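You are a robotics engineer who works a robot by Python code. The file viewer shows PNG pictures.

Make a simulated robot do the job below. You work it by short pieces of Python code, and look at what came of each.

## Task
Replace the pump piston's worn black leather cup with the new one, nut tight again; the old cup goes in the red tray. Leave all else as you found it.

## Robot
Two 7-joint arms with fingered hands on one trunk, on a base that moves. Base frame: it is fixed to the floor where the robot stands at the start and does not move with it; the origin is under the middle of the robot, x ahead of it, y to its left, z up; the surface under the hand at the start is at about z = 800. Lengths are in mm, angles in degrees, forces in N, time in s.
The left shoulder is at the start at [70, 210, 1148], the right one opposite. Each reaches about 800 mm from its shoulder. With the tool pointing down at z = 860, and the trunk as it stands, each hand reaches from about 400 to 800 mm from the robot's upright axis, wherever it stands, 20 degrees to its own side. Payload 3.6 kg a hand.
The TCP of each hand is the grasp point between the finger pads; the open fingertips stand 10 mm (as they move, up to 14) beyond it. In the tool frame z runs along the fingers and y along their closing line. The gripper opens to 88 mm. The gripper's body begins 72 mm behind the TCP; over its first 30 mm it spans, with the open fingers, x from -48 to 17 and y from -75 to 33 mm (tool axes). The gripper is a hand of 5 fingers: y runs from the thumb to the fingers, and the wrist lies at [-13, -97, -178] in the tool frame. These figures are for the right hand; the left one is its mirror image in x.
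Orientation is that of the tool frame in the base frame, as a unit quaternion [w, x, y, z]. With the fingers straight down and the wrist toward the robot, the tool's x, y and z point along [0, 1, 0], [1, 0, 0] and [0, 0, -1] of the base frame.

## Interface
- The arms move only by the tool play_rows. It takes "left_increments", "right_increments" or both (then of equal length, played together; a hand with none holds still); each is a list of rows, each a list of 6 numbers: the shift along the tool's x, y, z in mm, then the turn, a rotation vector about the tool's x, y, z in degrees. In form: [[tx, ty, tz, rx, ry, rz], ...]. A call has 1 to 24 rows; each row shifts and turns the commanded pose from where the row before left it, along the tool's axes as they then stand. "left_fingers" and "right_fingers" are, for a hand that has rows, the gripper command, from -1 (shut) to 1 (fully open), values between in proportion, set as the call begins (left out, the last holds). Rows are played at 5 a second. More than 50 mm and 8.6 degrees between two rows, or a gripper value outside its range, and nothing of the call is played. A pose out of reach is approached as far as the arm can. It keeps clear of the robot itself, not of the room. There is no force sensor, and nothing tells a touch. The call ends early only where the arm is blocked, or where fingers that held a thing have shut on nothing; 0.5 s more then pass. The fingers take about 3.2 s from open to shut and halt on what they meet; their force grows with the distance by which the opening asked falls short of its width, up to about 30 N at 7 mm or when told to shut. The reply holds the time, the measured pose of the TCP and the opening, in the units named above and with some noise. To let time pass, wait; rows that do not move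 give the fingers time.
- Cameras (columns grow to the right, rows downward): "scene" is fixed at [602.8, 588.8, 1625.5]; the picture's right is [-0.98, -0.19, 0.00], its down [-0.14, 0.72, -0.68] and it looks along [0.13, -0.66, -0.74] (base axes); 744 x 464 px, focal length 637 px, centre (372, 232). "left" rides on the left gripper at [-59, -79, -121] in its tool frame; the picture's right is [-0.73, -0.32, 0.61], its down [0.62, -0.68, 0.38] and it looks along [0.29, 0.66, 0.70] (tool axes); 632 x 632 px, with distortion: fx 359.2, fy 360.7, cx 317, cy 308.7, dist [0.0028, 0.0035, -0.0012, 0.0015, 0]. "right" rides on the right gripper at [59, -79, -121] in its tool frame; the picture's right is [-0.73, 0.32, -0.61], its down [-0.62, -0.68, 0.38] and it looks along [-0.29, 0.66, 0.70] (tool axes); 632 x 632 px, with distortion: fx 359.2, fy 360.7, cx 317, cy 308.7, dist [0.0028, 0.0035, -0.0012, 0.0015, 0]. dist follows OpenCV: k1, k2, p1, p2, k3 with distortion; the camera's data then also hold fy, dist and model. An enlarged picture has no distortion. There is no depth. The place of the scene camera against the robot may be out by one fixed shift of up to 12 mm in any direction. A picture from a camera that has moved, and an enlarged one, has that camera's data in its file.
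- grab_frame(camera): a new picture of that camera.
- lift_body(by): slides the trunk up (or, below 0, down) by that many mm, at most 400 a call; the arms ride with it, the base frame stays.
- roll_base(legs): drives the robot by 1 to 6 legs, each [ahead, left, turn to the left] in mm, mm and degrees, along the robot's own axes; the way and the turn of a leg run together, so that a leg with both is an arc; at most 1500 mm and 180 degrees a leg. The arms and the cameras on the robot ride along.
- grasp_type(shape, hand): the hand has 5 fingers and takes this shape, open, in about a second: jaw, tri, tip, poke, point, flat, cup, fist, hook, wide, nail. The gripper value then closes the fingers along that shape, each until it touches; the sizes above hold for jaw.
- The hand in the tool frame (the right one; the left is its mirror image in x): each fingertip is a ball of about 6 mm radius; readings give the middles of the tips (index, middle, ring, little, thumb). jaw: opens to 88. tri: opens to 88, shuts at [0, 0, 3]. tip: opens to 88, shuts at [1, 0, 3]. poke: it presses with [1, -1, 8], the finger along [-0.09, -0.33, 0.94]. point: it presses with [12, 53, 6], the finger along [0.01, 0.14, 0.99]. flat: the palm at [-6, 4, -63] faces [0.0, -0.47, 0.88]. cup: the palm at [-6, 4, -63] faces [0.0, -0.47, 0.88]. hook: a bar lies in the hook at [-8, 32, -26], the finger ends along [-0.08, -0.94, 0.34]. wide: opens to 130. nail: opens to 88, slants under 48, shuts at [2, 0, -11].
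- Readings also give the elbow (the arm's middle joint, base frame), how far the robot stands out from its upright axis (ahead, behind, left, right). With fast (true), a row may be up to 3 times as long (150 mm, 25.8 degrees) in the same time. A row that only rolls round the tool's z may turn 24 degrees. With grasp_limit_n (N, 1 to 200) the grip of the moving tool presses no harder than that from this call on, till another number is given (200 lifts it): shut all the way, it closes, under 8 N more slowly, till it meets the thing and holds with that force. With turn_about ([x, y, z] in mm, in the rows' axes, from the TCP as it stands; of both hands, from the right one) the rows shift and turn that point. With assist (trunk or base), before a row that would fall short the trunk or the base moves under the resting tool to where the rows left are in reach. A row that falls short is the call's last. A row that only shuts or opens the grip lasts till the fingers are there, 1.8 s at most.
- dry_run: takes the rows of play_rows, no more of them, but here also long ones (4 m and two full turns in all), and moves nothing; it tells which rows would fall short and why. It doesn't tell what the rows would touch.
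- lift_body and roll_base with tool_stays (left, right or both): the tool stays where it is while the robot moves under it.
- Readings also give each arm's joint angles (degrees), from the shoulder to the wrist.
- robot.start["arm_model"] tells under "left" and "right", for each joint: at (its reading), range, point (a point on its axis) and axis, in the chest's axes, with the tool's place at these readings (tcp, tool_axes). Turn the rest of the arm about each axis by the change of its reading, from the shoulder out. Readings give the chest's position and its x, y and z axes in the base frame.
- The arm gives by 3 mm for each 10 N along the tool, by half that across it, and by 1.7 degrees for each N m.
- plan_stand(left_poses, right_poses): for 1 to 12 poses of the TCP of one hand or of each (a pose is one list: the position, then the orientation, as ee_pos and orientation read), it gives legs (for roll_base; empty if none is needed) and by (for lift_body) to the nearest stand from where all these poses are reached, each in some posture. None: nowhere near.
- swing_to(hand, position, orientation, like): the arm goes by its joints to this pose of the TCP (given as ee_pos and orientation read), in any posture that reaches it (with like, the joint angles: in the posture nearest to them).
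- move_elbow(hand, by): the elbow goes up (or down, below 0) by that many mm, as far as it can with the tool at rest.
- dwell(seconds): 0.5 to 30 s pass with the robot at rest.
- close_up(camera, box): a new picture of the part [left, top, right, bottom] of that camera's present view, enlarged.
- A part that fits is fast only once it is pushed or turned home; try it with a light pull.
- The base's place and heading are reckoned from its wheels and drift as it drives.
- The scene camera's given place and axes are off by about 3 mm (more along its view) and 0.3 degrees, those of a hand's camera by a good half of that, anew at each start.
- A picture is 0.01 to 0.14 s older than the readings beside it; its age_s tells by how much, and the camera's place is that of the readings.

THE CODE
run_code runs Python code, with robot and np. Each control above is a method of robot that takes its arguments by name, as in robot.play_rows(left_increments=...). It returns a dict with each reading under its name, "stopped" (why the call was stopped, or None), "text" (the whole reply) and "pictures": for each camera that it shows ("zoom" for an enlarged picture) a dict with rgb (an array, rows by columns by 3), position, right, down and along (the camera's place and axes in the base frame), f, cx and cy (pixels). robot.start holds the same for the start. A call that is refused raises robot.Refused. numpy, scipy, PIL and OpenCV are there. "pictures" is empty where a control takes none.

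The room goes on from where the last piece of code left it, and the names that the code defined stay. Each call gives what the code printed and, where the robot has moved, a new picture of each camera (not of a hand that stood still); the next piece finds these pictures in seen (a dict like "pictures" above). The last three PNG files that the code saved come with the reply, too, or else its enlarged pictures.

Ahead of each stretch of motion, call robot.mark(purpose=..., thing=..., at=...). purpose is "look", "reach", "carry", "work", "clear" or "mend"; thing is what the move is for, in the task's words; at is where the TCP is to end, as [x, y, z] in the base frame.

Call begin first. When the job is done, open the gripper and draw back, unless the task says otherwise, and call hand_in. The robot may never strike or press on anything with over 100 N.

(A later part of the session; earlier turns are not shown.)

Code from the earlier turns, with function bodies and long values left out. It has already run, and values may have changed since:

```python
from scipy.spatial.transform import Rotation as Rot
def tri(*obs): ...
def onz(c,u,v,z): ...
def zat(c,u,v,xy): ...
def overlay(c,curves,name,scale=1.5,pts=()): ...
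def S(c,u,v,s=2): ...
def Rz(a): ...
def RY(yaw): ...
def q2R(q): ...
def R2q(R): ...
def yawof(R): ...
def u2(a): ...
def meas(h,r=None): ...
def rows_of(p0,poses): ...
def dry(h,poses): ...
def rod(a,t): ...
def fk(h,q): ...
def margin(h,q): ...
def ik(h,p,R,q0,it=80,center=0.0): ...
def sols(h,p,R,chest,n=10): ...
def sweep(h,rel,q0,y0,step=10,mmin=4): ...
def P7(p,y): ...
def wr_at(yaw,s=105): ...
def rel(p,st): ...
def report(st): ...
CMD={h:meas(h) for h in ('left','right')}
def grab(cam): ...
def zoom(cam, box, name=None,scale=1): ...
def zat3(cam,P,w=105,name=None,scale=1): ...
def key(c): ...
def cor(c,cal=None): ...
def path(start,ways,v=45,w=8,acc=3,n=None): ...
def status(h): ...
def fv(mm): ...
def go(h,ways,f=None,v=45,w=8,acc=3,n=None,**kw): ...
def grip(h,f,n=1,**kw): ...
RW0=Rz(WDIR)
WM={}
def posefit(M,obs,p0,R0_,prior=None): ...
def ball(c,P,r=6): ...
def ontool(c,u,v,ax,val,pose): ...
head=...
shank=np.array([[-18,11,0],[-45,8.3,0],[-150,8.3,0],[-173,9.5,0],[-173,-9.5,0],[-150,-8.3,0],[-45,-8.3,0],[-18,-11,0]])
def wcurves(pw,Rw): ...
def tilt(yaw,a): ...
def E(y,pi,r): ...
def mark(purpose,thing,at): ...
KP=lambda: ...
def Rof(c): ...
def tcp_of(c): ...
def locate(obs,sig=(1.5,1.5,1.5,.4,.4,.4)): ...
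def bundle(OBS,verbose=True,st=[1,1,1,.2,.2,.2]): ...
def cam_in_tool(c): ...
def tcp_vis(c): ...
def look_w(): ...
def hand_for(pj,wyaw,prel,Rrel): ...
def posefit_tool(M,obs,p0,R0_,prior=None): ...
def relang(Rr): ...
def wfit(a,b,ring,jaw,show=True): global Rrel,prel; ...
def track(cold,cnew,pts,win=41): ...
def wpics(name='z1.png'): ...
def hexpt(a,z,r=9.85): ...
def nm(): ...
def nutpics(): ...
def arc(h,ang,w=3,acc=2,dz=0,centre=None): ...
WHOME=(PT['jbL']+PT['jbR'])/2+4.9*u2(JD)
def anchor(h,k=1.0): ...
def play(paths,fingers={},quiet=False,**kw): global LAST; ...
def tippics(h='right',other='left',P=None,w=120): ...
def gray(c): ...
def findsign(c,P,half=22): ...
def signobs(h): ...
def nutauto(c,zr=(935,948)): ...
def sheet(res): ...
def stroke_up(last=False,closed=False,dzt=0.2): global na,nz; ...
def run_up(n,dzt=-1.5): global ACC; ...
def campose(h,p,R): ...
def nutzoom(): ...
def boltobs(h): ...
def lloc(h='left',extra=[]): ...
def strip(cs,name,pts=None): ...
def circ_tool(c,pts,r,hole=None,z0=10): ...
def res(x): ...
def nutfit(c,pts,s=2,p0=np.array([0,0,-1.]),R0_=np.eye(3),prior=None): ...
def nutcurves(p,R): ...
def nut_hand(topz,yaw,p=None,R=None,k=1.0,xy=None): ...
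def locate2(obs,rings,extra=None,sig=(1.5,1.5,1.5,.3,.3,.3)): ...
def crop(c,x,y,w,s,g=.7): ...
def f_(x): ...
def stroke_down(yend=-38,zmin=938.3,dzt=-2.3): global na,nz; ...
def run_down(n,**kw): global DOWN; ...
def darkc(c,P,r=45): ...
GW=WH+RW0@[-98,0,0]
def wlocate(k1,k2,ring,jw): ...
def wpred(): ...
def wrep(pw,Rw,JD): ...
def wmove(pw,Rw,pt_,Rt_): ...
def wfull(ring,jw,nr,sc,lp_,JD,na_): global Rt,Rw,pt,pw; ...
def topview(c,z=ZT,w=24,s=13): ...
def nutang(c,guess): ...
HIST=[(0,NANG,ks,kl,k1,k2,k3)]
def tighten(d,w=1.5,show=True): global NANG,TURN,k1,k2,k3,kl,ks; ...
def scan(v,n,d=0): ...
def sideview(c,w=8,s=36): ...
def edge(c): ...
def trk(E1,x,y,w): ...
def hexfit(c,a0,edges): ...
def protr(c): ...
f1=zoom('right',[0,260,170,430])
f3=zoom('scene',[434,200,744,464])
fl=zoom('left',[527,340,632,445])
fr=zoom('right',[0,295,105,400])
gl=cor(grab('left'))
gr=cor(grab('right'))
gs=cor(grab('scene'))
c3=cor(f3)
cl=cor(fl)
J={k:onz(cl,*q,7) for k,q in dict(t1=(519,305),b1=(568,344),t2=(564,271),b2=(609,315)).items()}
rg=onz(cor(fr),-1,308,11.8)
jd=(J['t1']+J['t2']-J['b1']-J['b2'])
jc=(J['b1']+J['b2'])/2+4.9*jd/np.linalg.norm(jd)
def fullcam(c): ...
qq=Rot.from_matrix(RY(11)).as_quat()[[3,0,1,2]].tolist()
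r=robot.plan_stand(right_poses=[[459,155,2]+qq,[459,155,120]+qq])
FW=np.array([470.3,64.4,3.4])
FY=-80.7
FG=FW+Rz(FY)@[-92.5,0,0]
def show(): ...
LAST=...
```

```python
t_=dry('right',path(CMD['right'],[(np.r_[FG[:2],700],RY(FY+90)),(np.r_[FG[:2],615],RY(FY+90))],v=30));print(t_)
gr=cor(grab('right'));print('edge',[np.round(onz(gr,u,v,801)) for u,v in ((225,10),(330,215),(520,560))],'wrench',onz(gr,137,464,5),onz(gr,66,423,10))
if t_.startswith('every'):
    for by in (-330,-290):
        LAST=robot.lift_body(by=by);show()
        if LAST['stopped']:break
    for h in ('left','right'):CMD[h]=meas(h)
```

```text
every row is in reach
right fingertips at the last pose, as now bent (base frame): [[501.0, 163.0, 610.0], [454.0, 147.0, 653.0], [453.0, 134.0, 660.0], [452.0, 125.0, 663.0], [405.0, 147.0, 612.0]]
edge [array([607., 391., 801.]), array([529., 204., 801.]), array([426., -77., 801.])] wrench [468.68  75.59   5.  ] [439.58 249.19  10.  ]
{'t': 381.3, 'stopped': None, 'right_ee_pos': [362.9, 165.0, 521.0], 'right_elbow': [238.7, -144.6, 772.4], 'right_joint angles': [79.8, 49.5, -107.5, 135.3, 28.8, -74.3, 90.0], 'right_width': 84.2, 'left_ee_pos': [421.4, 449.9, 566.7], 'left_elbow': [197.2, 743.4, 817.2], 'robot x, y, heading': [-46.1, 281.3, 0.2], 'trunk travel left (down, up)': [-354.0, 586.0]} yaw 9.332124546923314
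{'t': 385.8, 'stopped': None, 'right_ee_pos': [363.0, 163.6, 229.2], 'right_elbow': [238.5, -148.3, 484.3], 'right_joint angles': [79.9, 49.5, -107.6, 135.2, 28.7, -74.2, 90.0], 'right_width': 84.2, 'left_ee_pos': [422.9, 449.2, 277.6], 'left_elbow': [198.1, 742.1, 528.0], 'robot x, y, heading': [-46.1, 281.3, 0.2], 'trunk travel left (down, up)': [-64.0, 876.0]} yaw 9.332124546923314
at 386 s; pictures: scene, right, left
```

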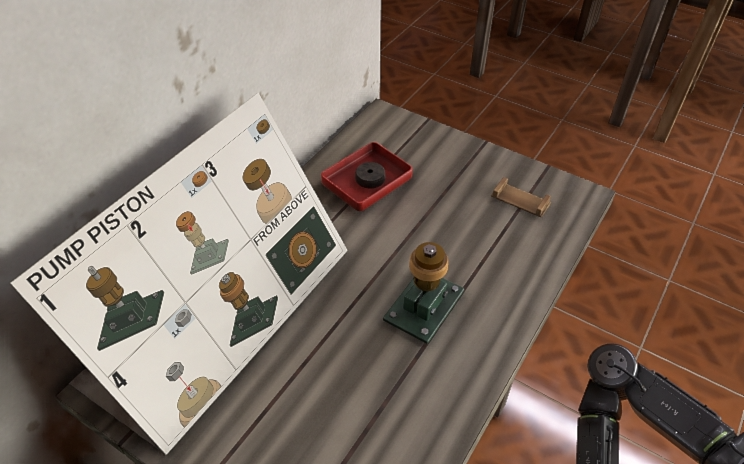

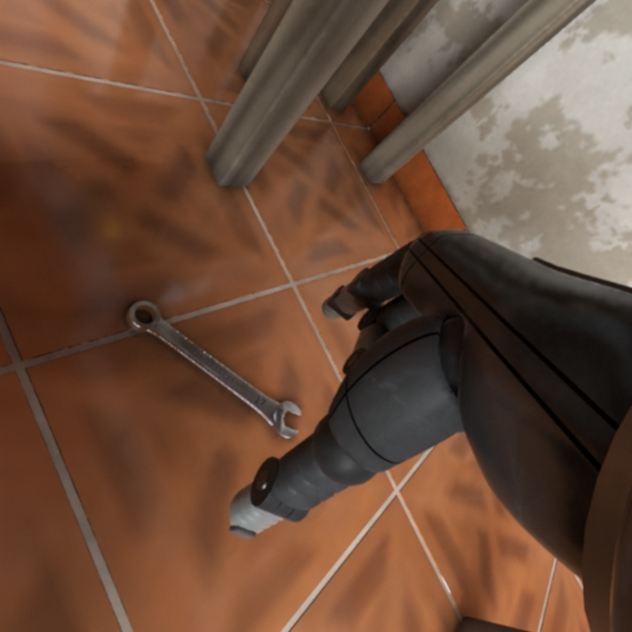

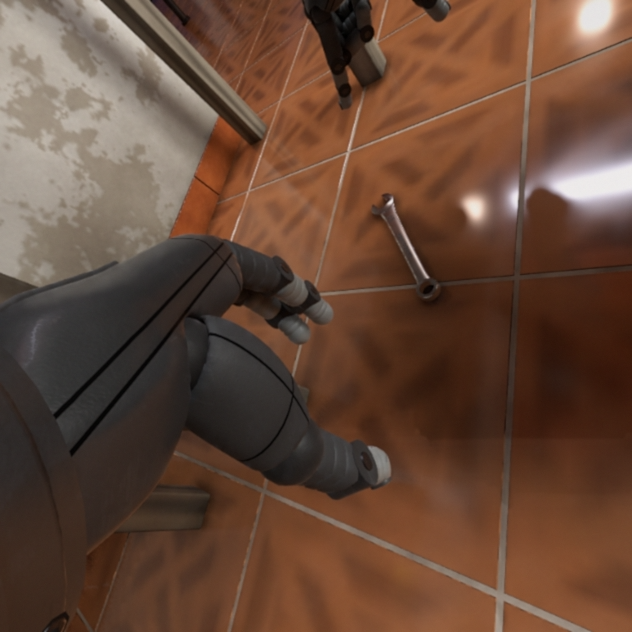

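```python
gr=cor(grab('right'));gl=cor(grab('left'))
rg=onz(gr,144,315,11.8);jc=onz(gr,289,420,6.8);print(rg,jc,np.linalg.norm(jc-rg),tri((gr,144,315),(gl,428,288)))
FY=np.degrees(np.arctan2(*(jc-rg)[1::-1]));FW=np.r_[(rg+185.2*u2(FY))[:2],3.4];RF=E(FY,.8,0);FG=FW+RF@[-92.5,0,0];print(FY,FW,FG)
print('head',np.round(head,1).tolist());print('shank',np.round(shank,1).tolist())
mark('mend','wrench',np.r_[FG[:2],3])
go('right',[(np.r_[FG[:2],150],RY(FY+90)),(np.r_[FG[:2],45],RY(FY+90))],f=fv(30),v=24,acc=3);show();print(LAST['right_fingertips'])
pt,Rt=tcp_vis(grab('right'));prel=Rt.T@(FW-pt);Rrel=Rt.T@RF
k1,k2,k3=wpics(nm());wpred()
overlay(zat3('left',FG+[0,0,20],150),[],nm(),1.5)
```

```text
[438.29 249.26  11.8 ] [470.33  66.58   6.8 ] 185.52942236787214 (array([440.1 , 249.86,   7.4 ]), [0.26, 0.26])
-80.05091329342464 [470.28  66.84   3.4 ] [454.3  157.94   4.69]
head [[10.6, 12.3, 3.3], [9.0, 15.5, 3.3], [4.2, 17.7, 3.3], [-1.8, 19.1, 3.3], [-9.0, 17.6, 3.3], [-15.4, 13.0, 3.3], [-19.8, 6.6, 3.3], [-21.2, -1.6, 3.3], [-19.1, -9.7, 3.3], [-14.0, -15.7, 3.3], [-7.1, -19.5, 3.3], [1.2, -20.1, 3.3], [9.2, -16.6, 3.3], [15.3, -10.2, 3.3], [15.5, -5.4, 3.3], [-2.3, -9.9, 3.3], [-8.6, -2.4, 3.3], [-6.9, 7.2, 3.3], [10.6, 12.3, 3.3]]
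shank [[-18.0, 11.0, 0.0], [-45.0, 8.3, 0.0], [-150.0, 8.3, 0.0], [-173.0, 9.5, 0.0], [-173.0, -9.5, 0.0], [-150.0, -8.3, 0.0], [-45.0, -8.3, 0.0], [-18.0, -11.0, 0.0]]
right t 388.4 pos [453.2 157.5  45.7] yaw 9.82 err [-1.1  -0.44  0.7 ] [-0.07 -0.09 -0.13] w 30.4 q [  62.   35. -111.   92.   15.  -47.   90.] stop None
{'t': 388.4, 'stopped': None, 'right_ee_pos': [453.2, 157.5, 45.7], 'right_elbow': [253.4, -85.7, 395.4], 'right_joint angles': [62.5, 35.3, -110.7, 92.4, 15.2, -46.9, 90.2], 'right_width': 30.4, 'left_ee_pos': [422.8, 449.8, 276.6], 'left_elbow': [195.2, 741.4, 526.1], 'robot x, y, heading': [-46.1, 281.3, 0.2], 'trunk travel left (down, up)': [-64.0, 876.0]} yaw 9.816694856406839
[[1.0, 21.0, -11.3], [-8.0, -3.2, -39.6], [-20.9, -6.4, -46.6], [-31.3, -6.3, -52.0], [1.2, -22.2, -11.5]]
{0: [417.0, 387.0], 1: [442.0, 344.0], 2: [434.0, 294.0], 3: [397.0, 250.0], 4: [337.0, 221.0], 5: [270.0, 216.0], 6: [213.0, 238.0], 7: [182.0, 281.0], 8: [188.0, 335.0], 9: [230.0, 384.0], 10: [295.0, 412.0], 11: [364.0, 412.0]}
{'jbR': [936.0, 392.0], 'jtR': [1051.0, 424.0], 'jbL': [942.0, 220.0], 'jtL': [1052.0, 253.0]}
at 388 s; pictures: scene, right, p152.png, p153.png
```

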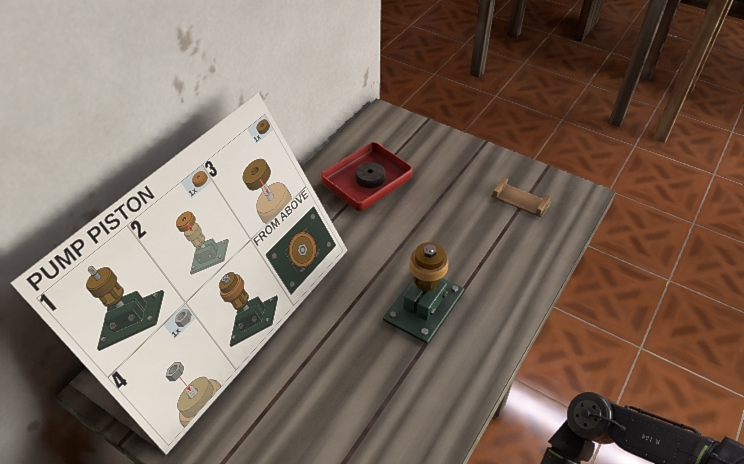

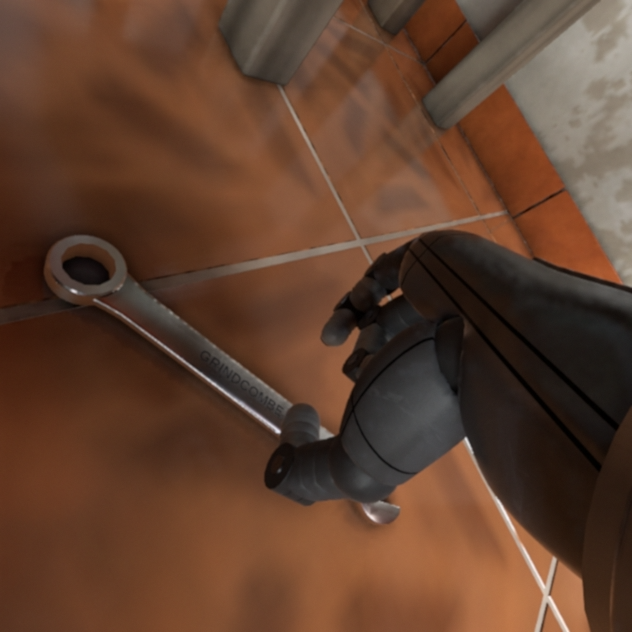

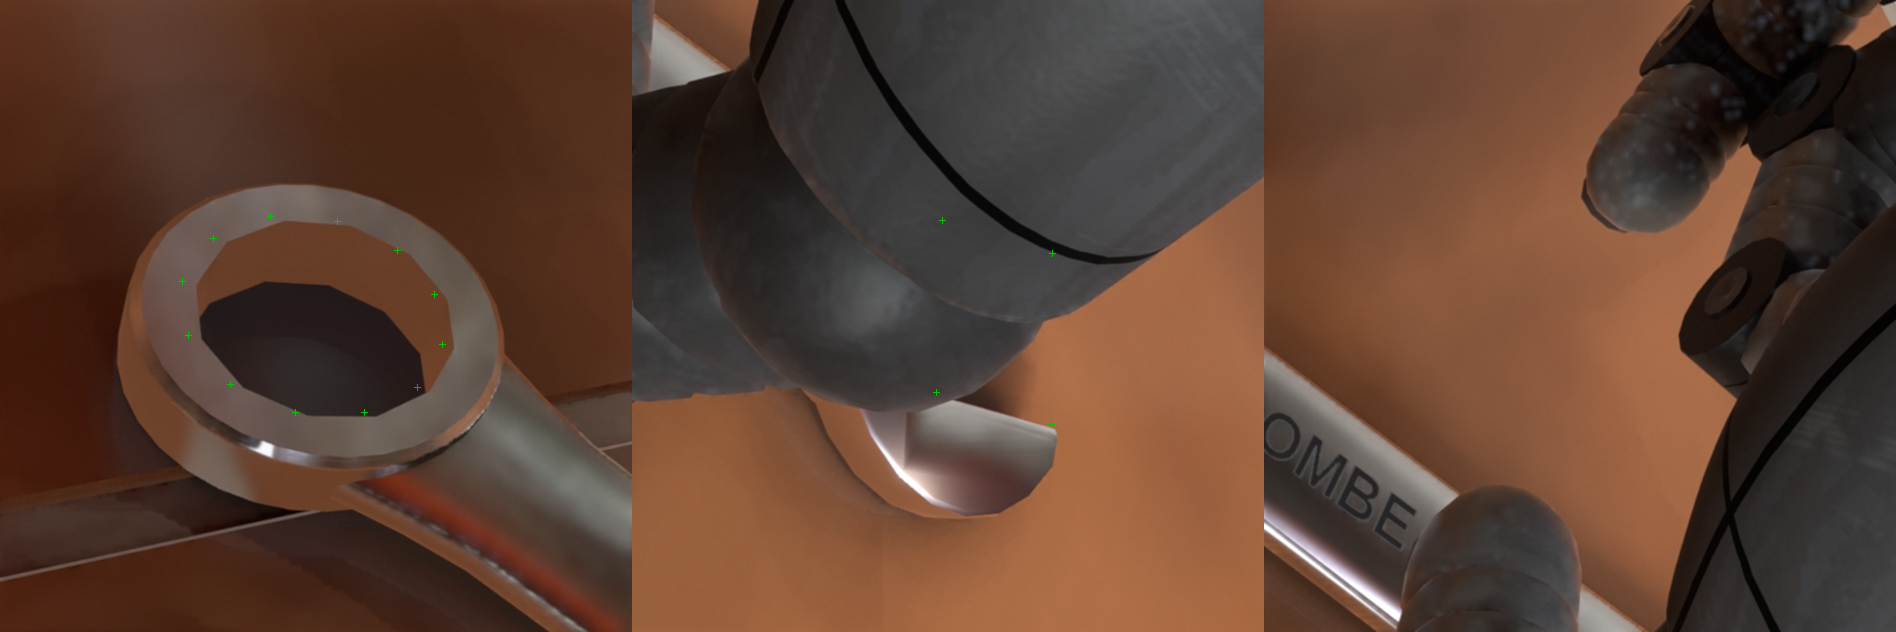

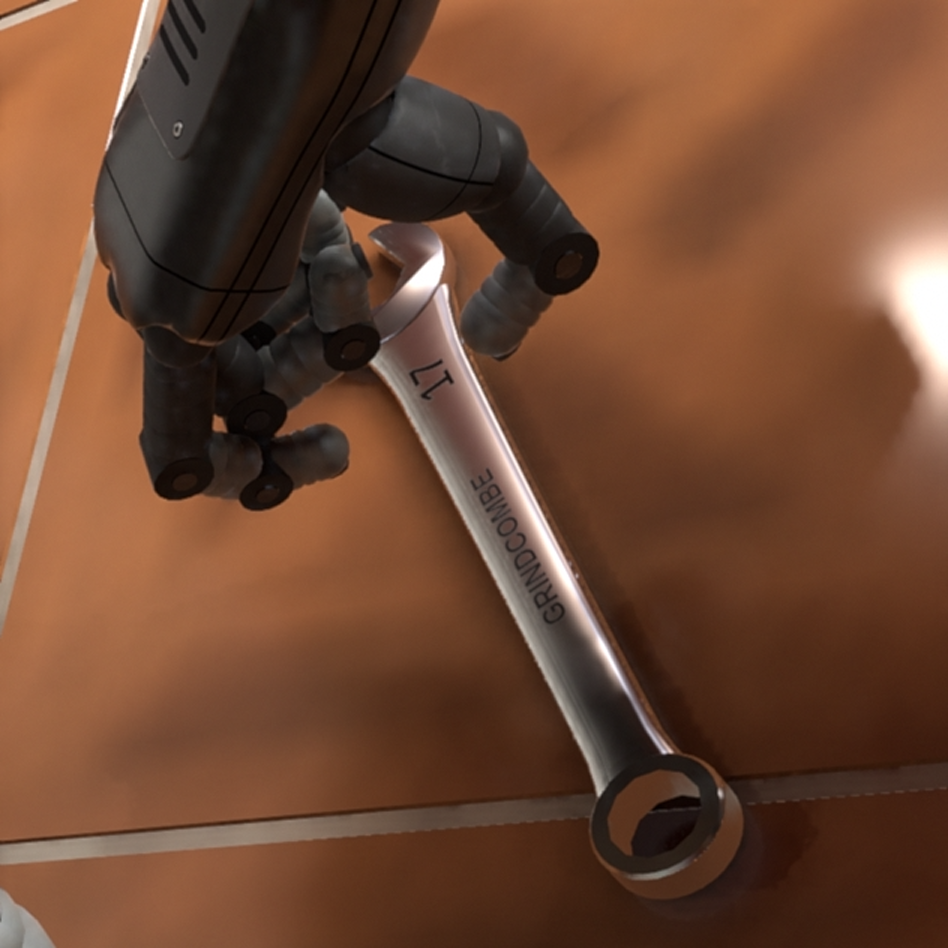

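```python
def polyc(P):
    x,y=P[:-1,0],P[:-1,1];x2,y2=P[1:,0],P[1:,1];cr=x*y2-x2*y;A=cr.sum()/2;return abs(A),((x+x2)*cr).sum()/(6*A)
(Ah,xh),(As,xs)=polyc(head),polyc(shank)
cr=cor(k1);o_=[onz(cr,*q,11.8) for q in ((130,300),(503,345),(290,184),(330,467))];print('ring outer',np.linalg.norm(o_[0]-o_[1])/2,np.linalg.norm(o_[2]-o_[3])/2)
ro=np.linalg.norm(o_[0]-o_[1])/2;Vs=np.array([Ah*6.6,As*4.3,(np.pi*ro**2-3*9.75**2)*11.8]);print(Vs,'com',Vs@[xh,xs,-185.2]/Vs.sum(),'g',Vs.sum()*7.85e-3)
ring={0:(429,392),1:(454,349),2:(448,299),3:(410,254),4:(351,226),5:(285,221),6:(227,242),7:(196,285),8:(202,339),9:(243,387),10:(308,416),11:(376,417)}
ob=[('r%d'%i,k1,*q) for i,q in ring.items()]+[('jtR',k2,1056-632,428)]*4
prel,Rrel,f=posefit_tool(WM,ob,prel,Rrel,prior=(5,5,5,.15,.15,1));print(prel,relang(Rrel),np.abs(f).max(),'s92.5',prel+Rrel@[-92.5,0,0],CMD['right'][0])
rs=zat3('scene',GW,105);cs=cor(rs);overlay(cs,wcurves(WHOME,RW0),nm(),2)
```

```text
ring outer 13.839094192447428 13.774403092912303
[ 4820.9  12347.45  3734.61] com -86.78252390362599 g 164.08823853549302
[-91.01   1.36  42.29] [-0.11  0.87 -0.25] 1.3508434767107929 s92.5 [ 1.48  1.53 40.88] [454.3  157.94  45.  ]
at 388 s; pictures: p154.png
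```

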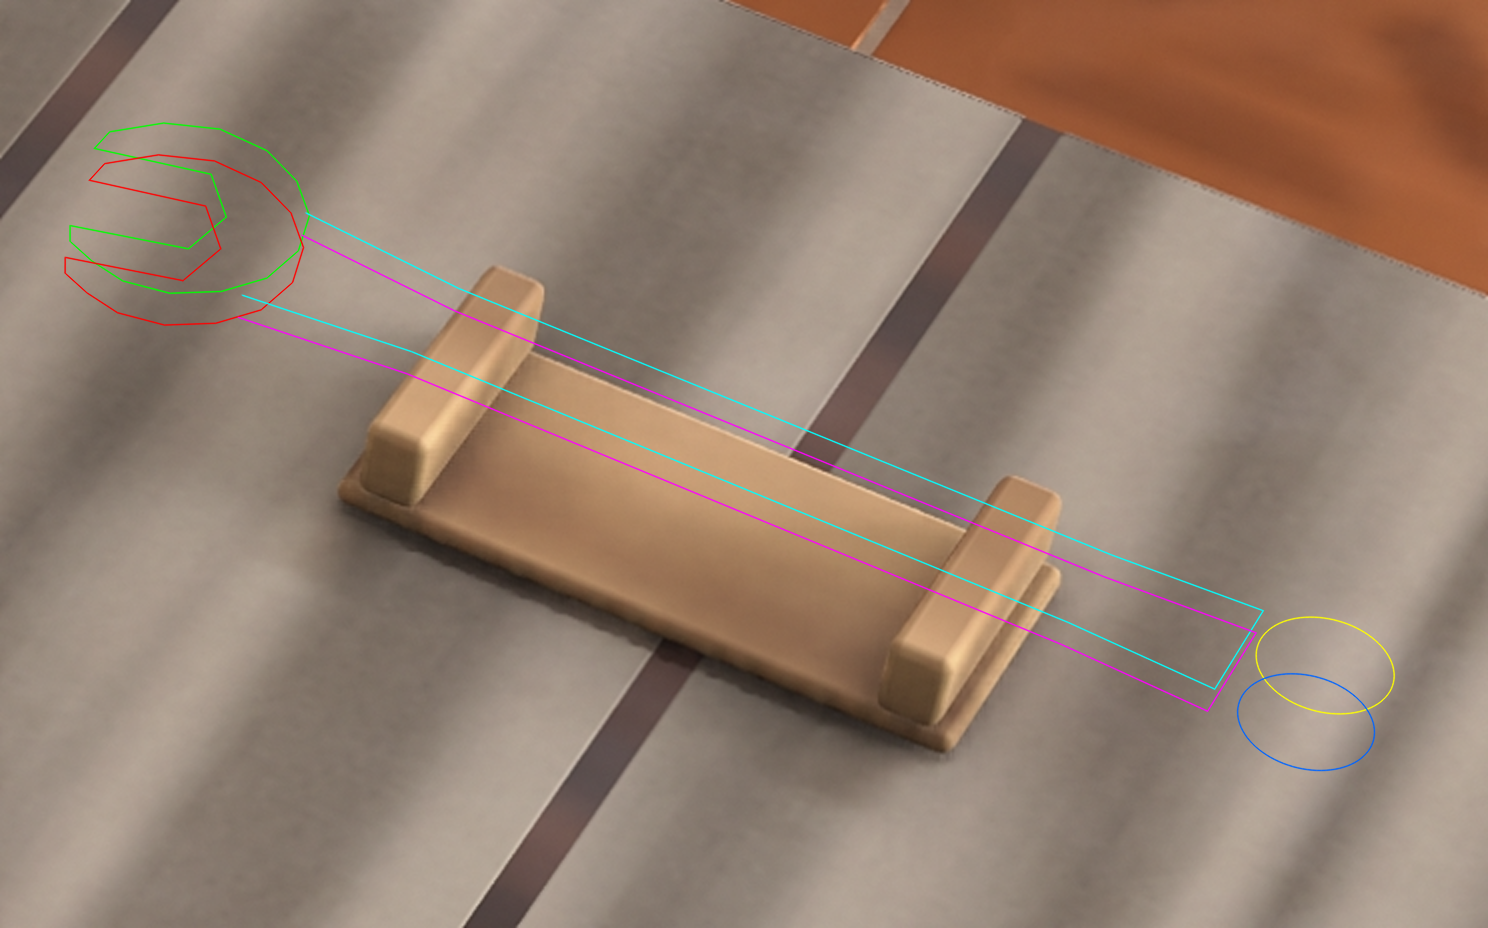

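```python
p,R=CMD['right'];P=p+R@[-4,2,0];P[2]=-5.5
ph=path(CMD['right'],[(np.r_[P[:2],20],R),(P,R)],v=9,acc=4)
play({'right':ph});show();print(LAST['right_fingertips'])
prel=prel-R.T@(P-p)
def pinchpics():
    global k1,k2,k3
    k1,k2,k3=wpics(nm());a=zoom('right',[240,290,410,460]);b=zat3('left',CMD['right'][0]+[0,0,12],105);c=zat3('left',CMD['right'][0]+[0,0,12],200);strip([a,b,c],nm());return a,b,c
pp=pinchpics();wpred()
```

```text
right t 390.9 pos [457.7 156.1  -5.6] yaw 9.82 err [ 0.73  1.75 -0.1 ] [-0.06 -0.25 -0.13] w 30.4 q [  57.   31. -111.   80.   10.  -40.   93.] stop None
{'t': 390.9, 'stopped': None, 'right_ee_pos': [457.7, 156.1, -5.6], 'right_elbow': [250.2, -67.0, 365.5], 'right_joint angles': [56.8, 30.6, -110.7, 80.5, 10.5, -40.5, 93.0], 'right_width': 30.4, 'left_ee_pos': [422.7, 449.8, 276.5], 'left_elbow': [194.7, 741.5, 524.8], 'robot x, y, heading': [-46.1, 281.3, 0.2], 'trunk travel left (down, up)': [-64.0, 876.0]} yaw 9.816846851542376
[[1.0, 21.0, -11.3], [-8.0, -3.2, -39.6], [-20.9, -6.4, -46.6], [-31.3, -6.3, -52.0], [1.2, -22.2, -11.5]]
{0: [445.0, 421.0], 1: [476.0, 373.0], 2: [465.0, 311.0], 3: [416.0, 251.0], 4: [339.0, 205.0], 5: [252.0, 185.0], 6: [176.0, 200.0], 7: [134.0, 248.0], 8: [142.0, 317.0], 9: [199.0, 385.0], 10: [286.0, 431.0], 11: [377.0, 444.0]}
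{'jbR': [950.0, 407.0], 'jtR': [1071.0, 447.0], 'jbL': [935.0, 197.0], 'jtL': [1050.0, 240.0]}
at 391 s; pictures: scene, right, p155.png, p156.png
```

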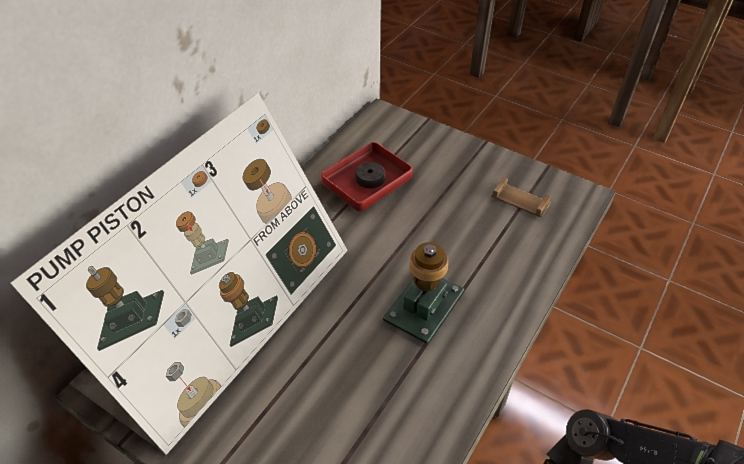

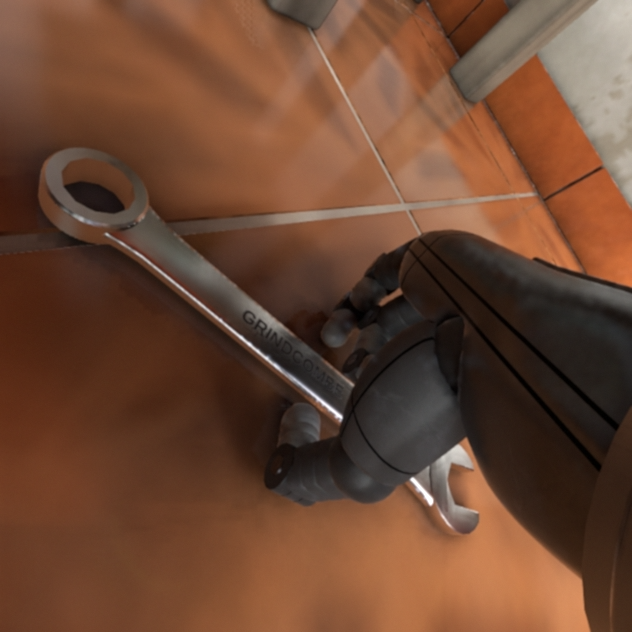

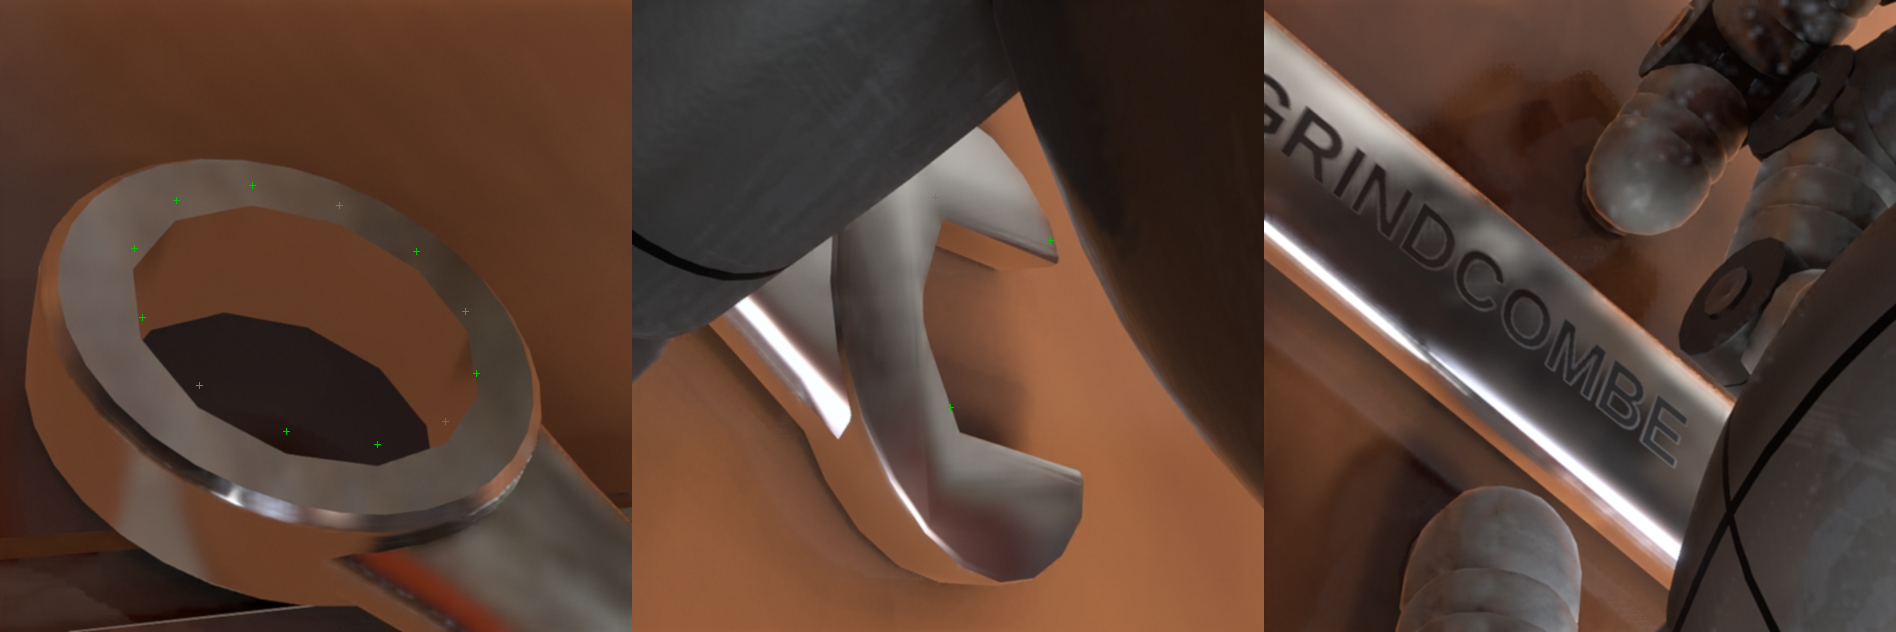

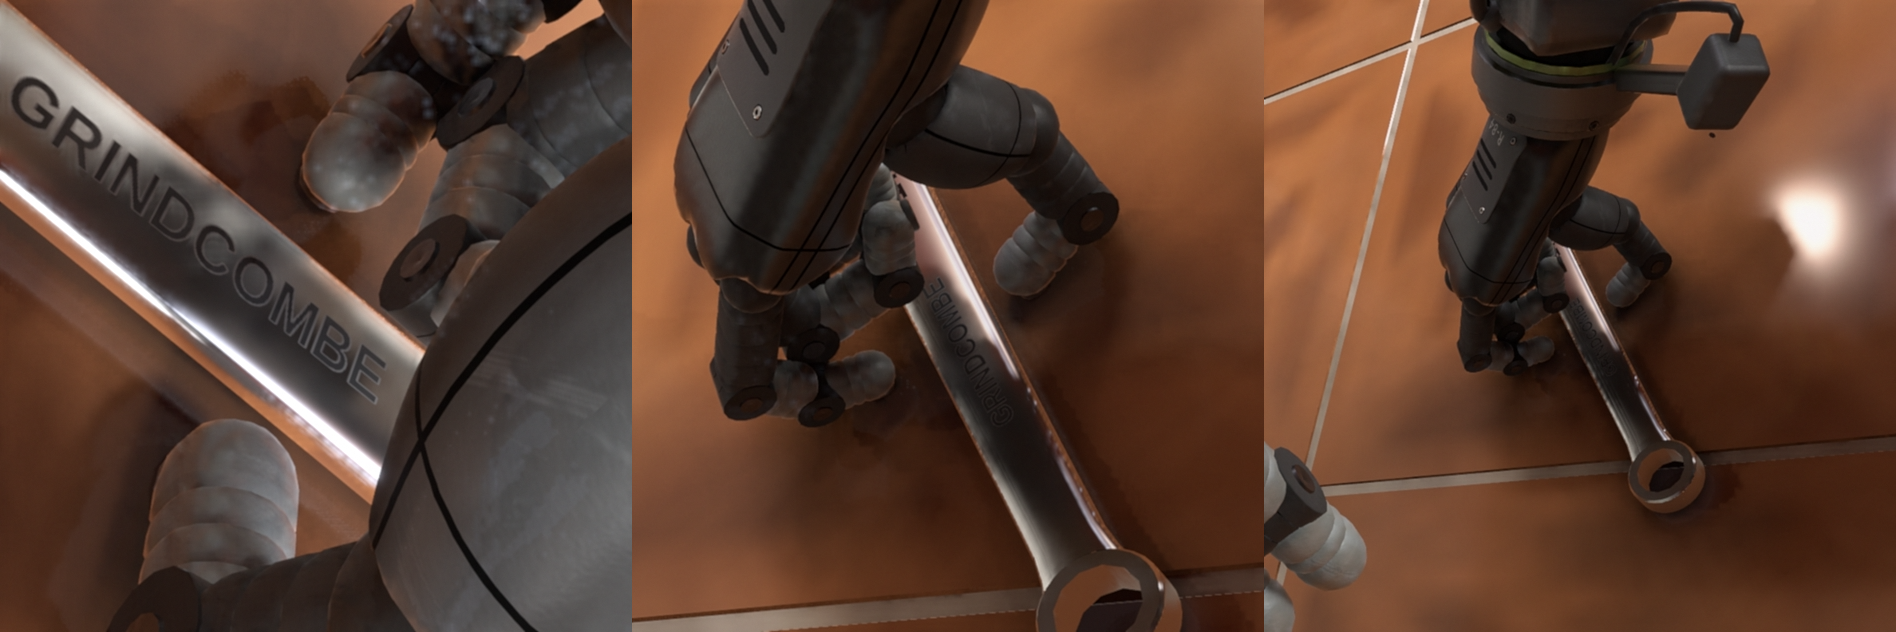

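```python
ring={0:(446,442),1:(477,394),2:(467,332),3:(418,272),4:(340,225),5:(253,206),6:(175,220),7:(133,269),8:(141,339),9:(198,407),10:(286,453),11:(378,465)}
jw=dict(jbR=(959,432),jtR=(1081,472),jbL=(942,221),jtL=(1058,262))
wfit(k1,k2,ring,jw);print('s88',prel+Rrel@[-88,0,0])
ob=[('r%d'%i,k1,*q) for i,q in ring.items()]+[(k,k2,q[0]-632,q[1]) for k,q in jw.items()]
a_,b_,f=posefit_tool(WM,ob,prel,RY(90).T@E(0,.87,-.25),prior=(5,5,5,.1,.1,1));print(a_+b_@[-88,0,0],relang(b_),np.abs(f).max())
```

```text
in hand [-88.14  -2.33  -8.45] [-0.18  0.85 -0.75] s98 [ 9.85 -2.02 -9.9 ] res 1.1741481405427976
s88 [-0.15 -2.05 -9.75]
[-0.13 -2.01 -9.73] [-0.2   0.83 -0.35] 1.7501289959304813
at 391 s; pictures: none, as the robot has not moved
```

```python
p,R=CMD['right'];P=p+R@[-1.2,-1.3,1.7]
play({'right':[(P,R)]*8},{'right':-1},grasp_limit_n=8);print(LAST['right_fingertips'])
prel=prel+[1.2,1.3,-.5]
pp=pinchpics();wpred()
```

```text
right t 393.2 pos [456.4 154.   -5.1] yaw 9.82 err [0.51 1.06 2.1 ] [-0.06 -0.25 -0.13] w 14.0 q [  57.   31. -110.   80.   10.  -40.   93.] stop None
[[2.6, 9.3, -11.5], [-6.6, -2.0, -44.5], [-20.1, -6.0, -50.2], [-30.4, -7.2, -55.0], [1.8, -16.2, -12.7]]
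{0: [445.0, 425.0], 1: [476.0, 377.0], 2: [465.0, 315.0], 3: [416.0, 254.0], 4: [339.0, 208.0], 5: [251.0, 188.0], 6: [175.0, 202.0], 7: [133.0, 250.0], 8: [141.0, 318.0], 9: [198.0, 387.0], 10: [286.0, 434.0], 11: [377.0, 447.0]}
{'jbR': [947.0, 406.0], 'jtR': [1068.0, 446.0], 'jbL': [930.0, 195.0], 'jtL': [1045.0, 238.0]}
at 393 s; pictures: scene, right, p157.png, p158.png
```

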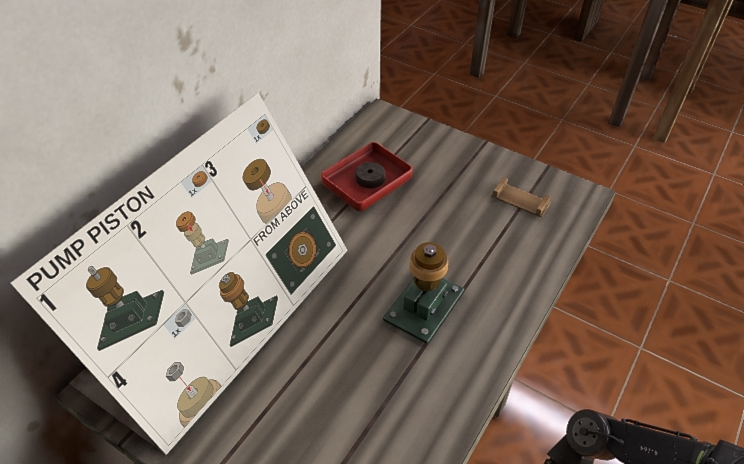

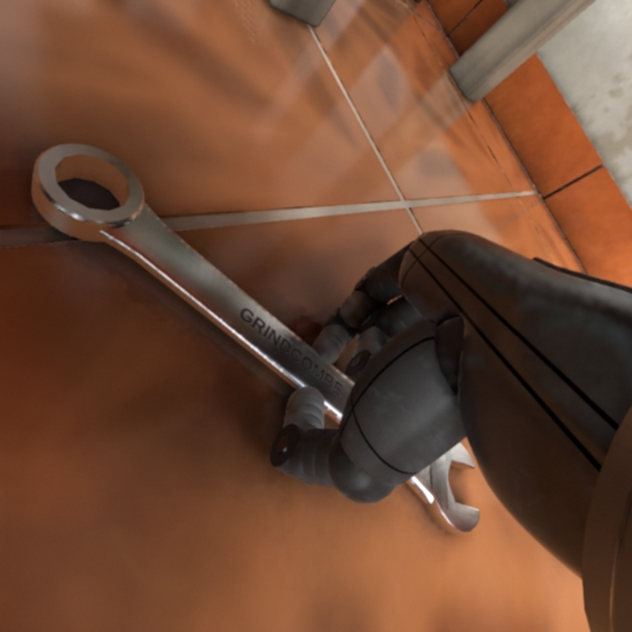

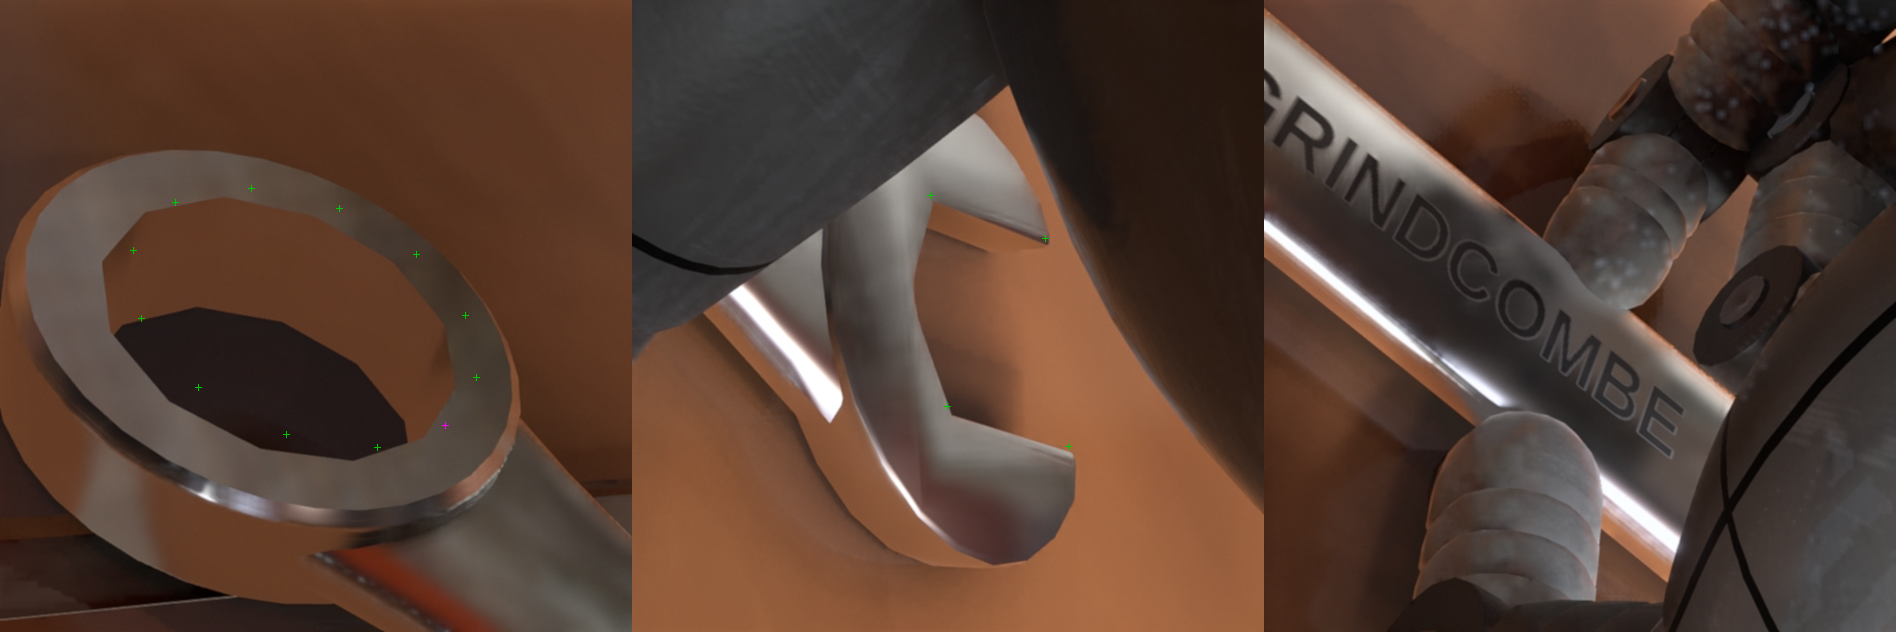

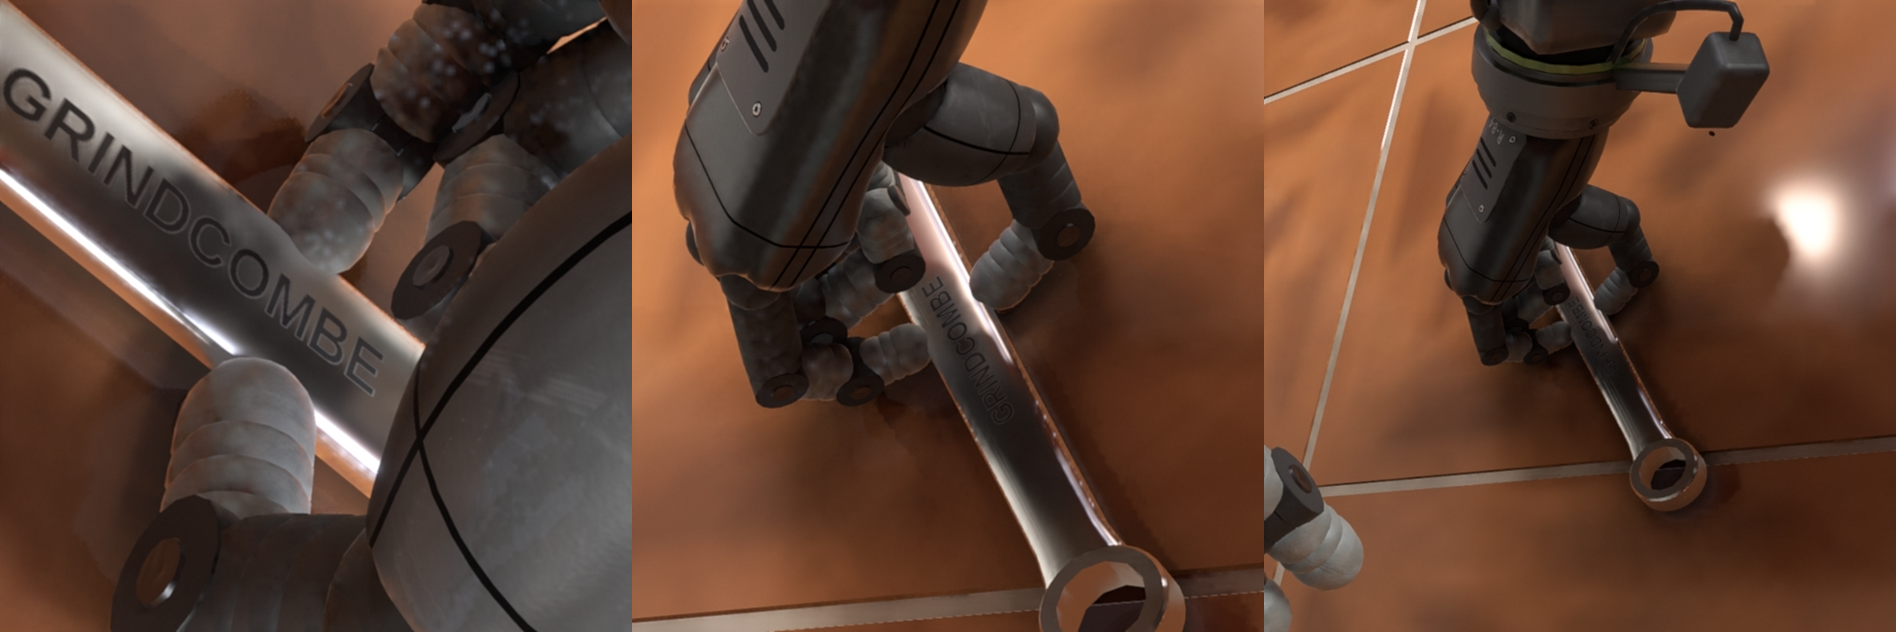

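```python
p,R=CMD['right'];go('right',[(p+[0,0,24],R)],v=6,acc=2);print(LAST['right_fingertips'])
pp=pinchpics();wpred()
```

```text
right t 395.0 pos [458.  153.9  16.2] yaw 9.98 err [ 2.11  0.96 -0.6 ] [-0.06 -0.25  0.03] w 10.6 q [  59.   33. -110.   86.   12.  -43.   91.] stop None
[[3.3, 10.3, -9.6], [-7.0, -2.1, -48.9], [-20.9, -3.9, -54.8], [-30.4, -4.8, -59.0], [1.1, -15.3, -11.1]]
{0: [445.0, 425.0], 1: [476.0, 377.0], 2: [465.0, 315.0], 3: [416.0, 254.0], 4: [339.0, 208.0], 5: [251.0, 188.0], 6: [175.0, 202.0], 7: [133.0, 250.0], 8: [141.0, 318.0], 9: [198.0, 387.0], 10: [286.0, 434.0], 11: [377.0, 447.0]}
{'jbR': [947.0, 406.0], 'jtR': [1068.0, 446.0], 'jbL': [930.0, 195.0], 'jtL': [1045.0, 238.0]}
at 395 s; pictures: scene, right, p159.png, p160.png
```

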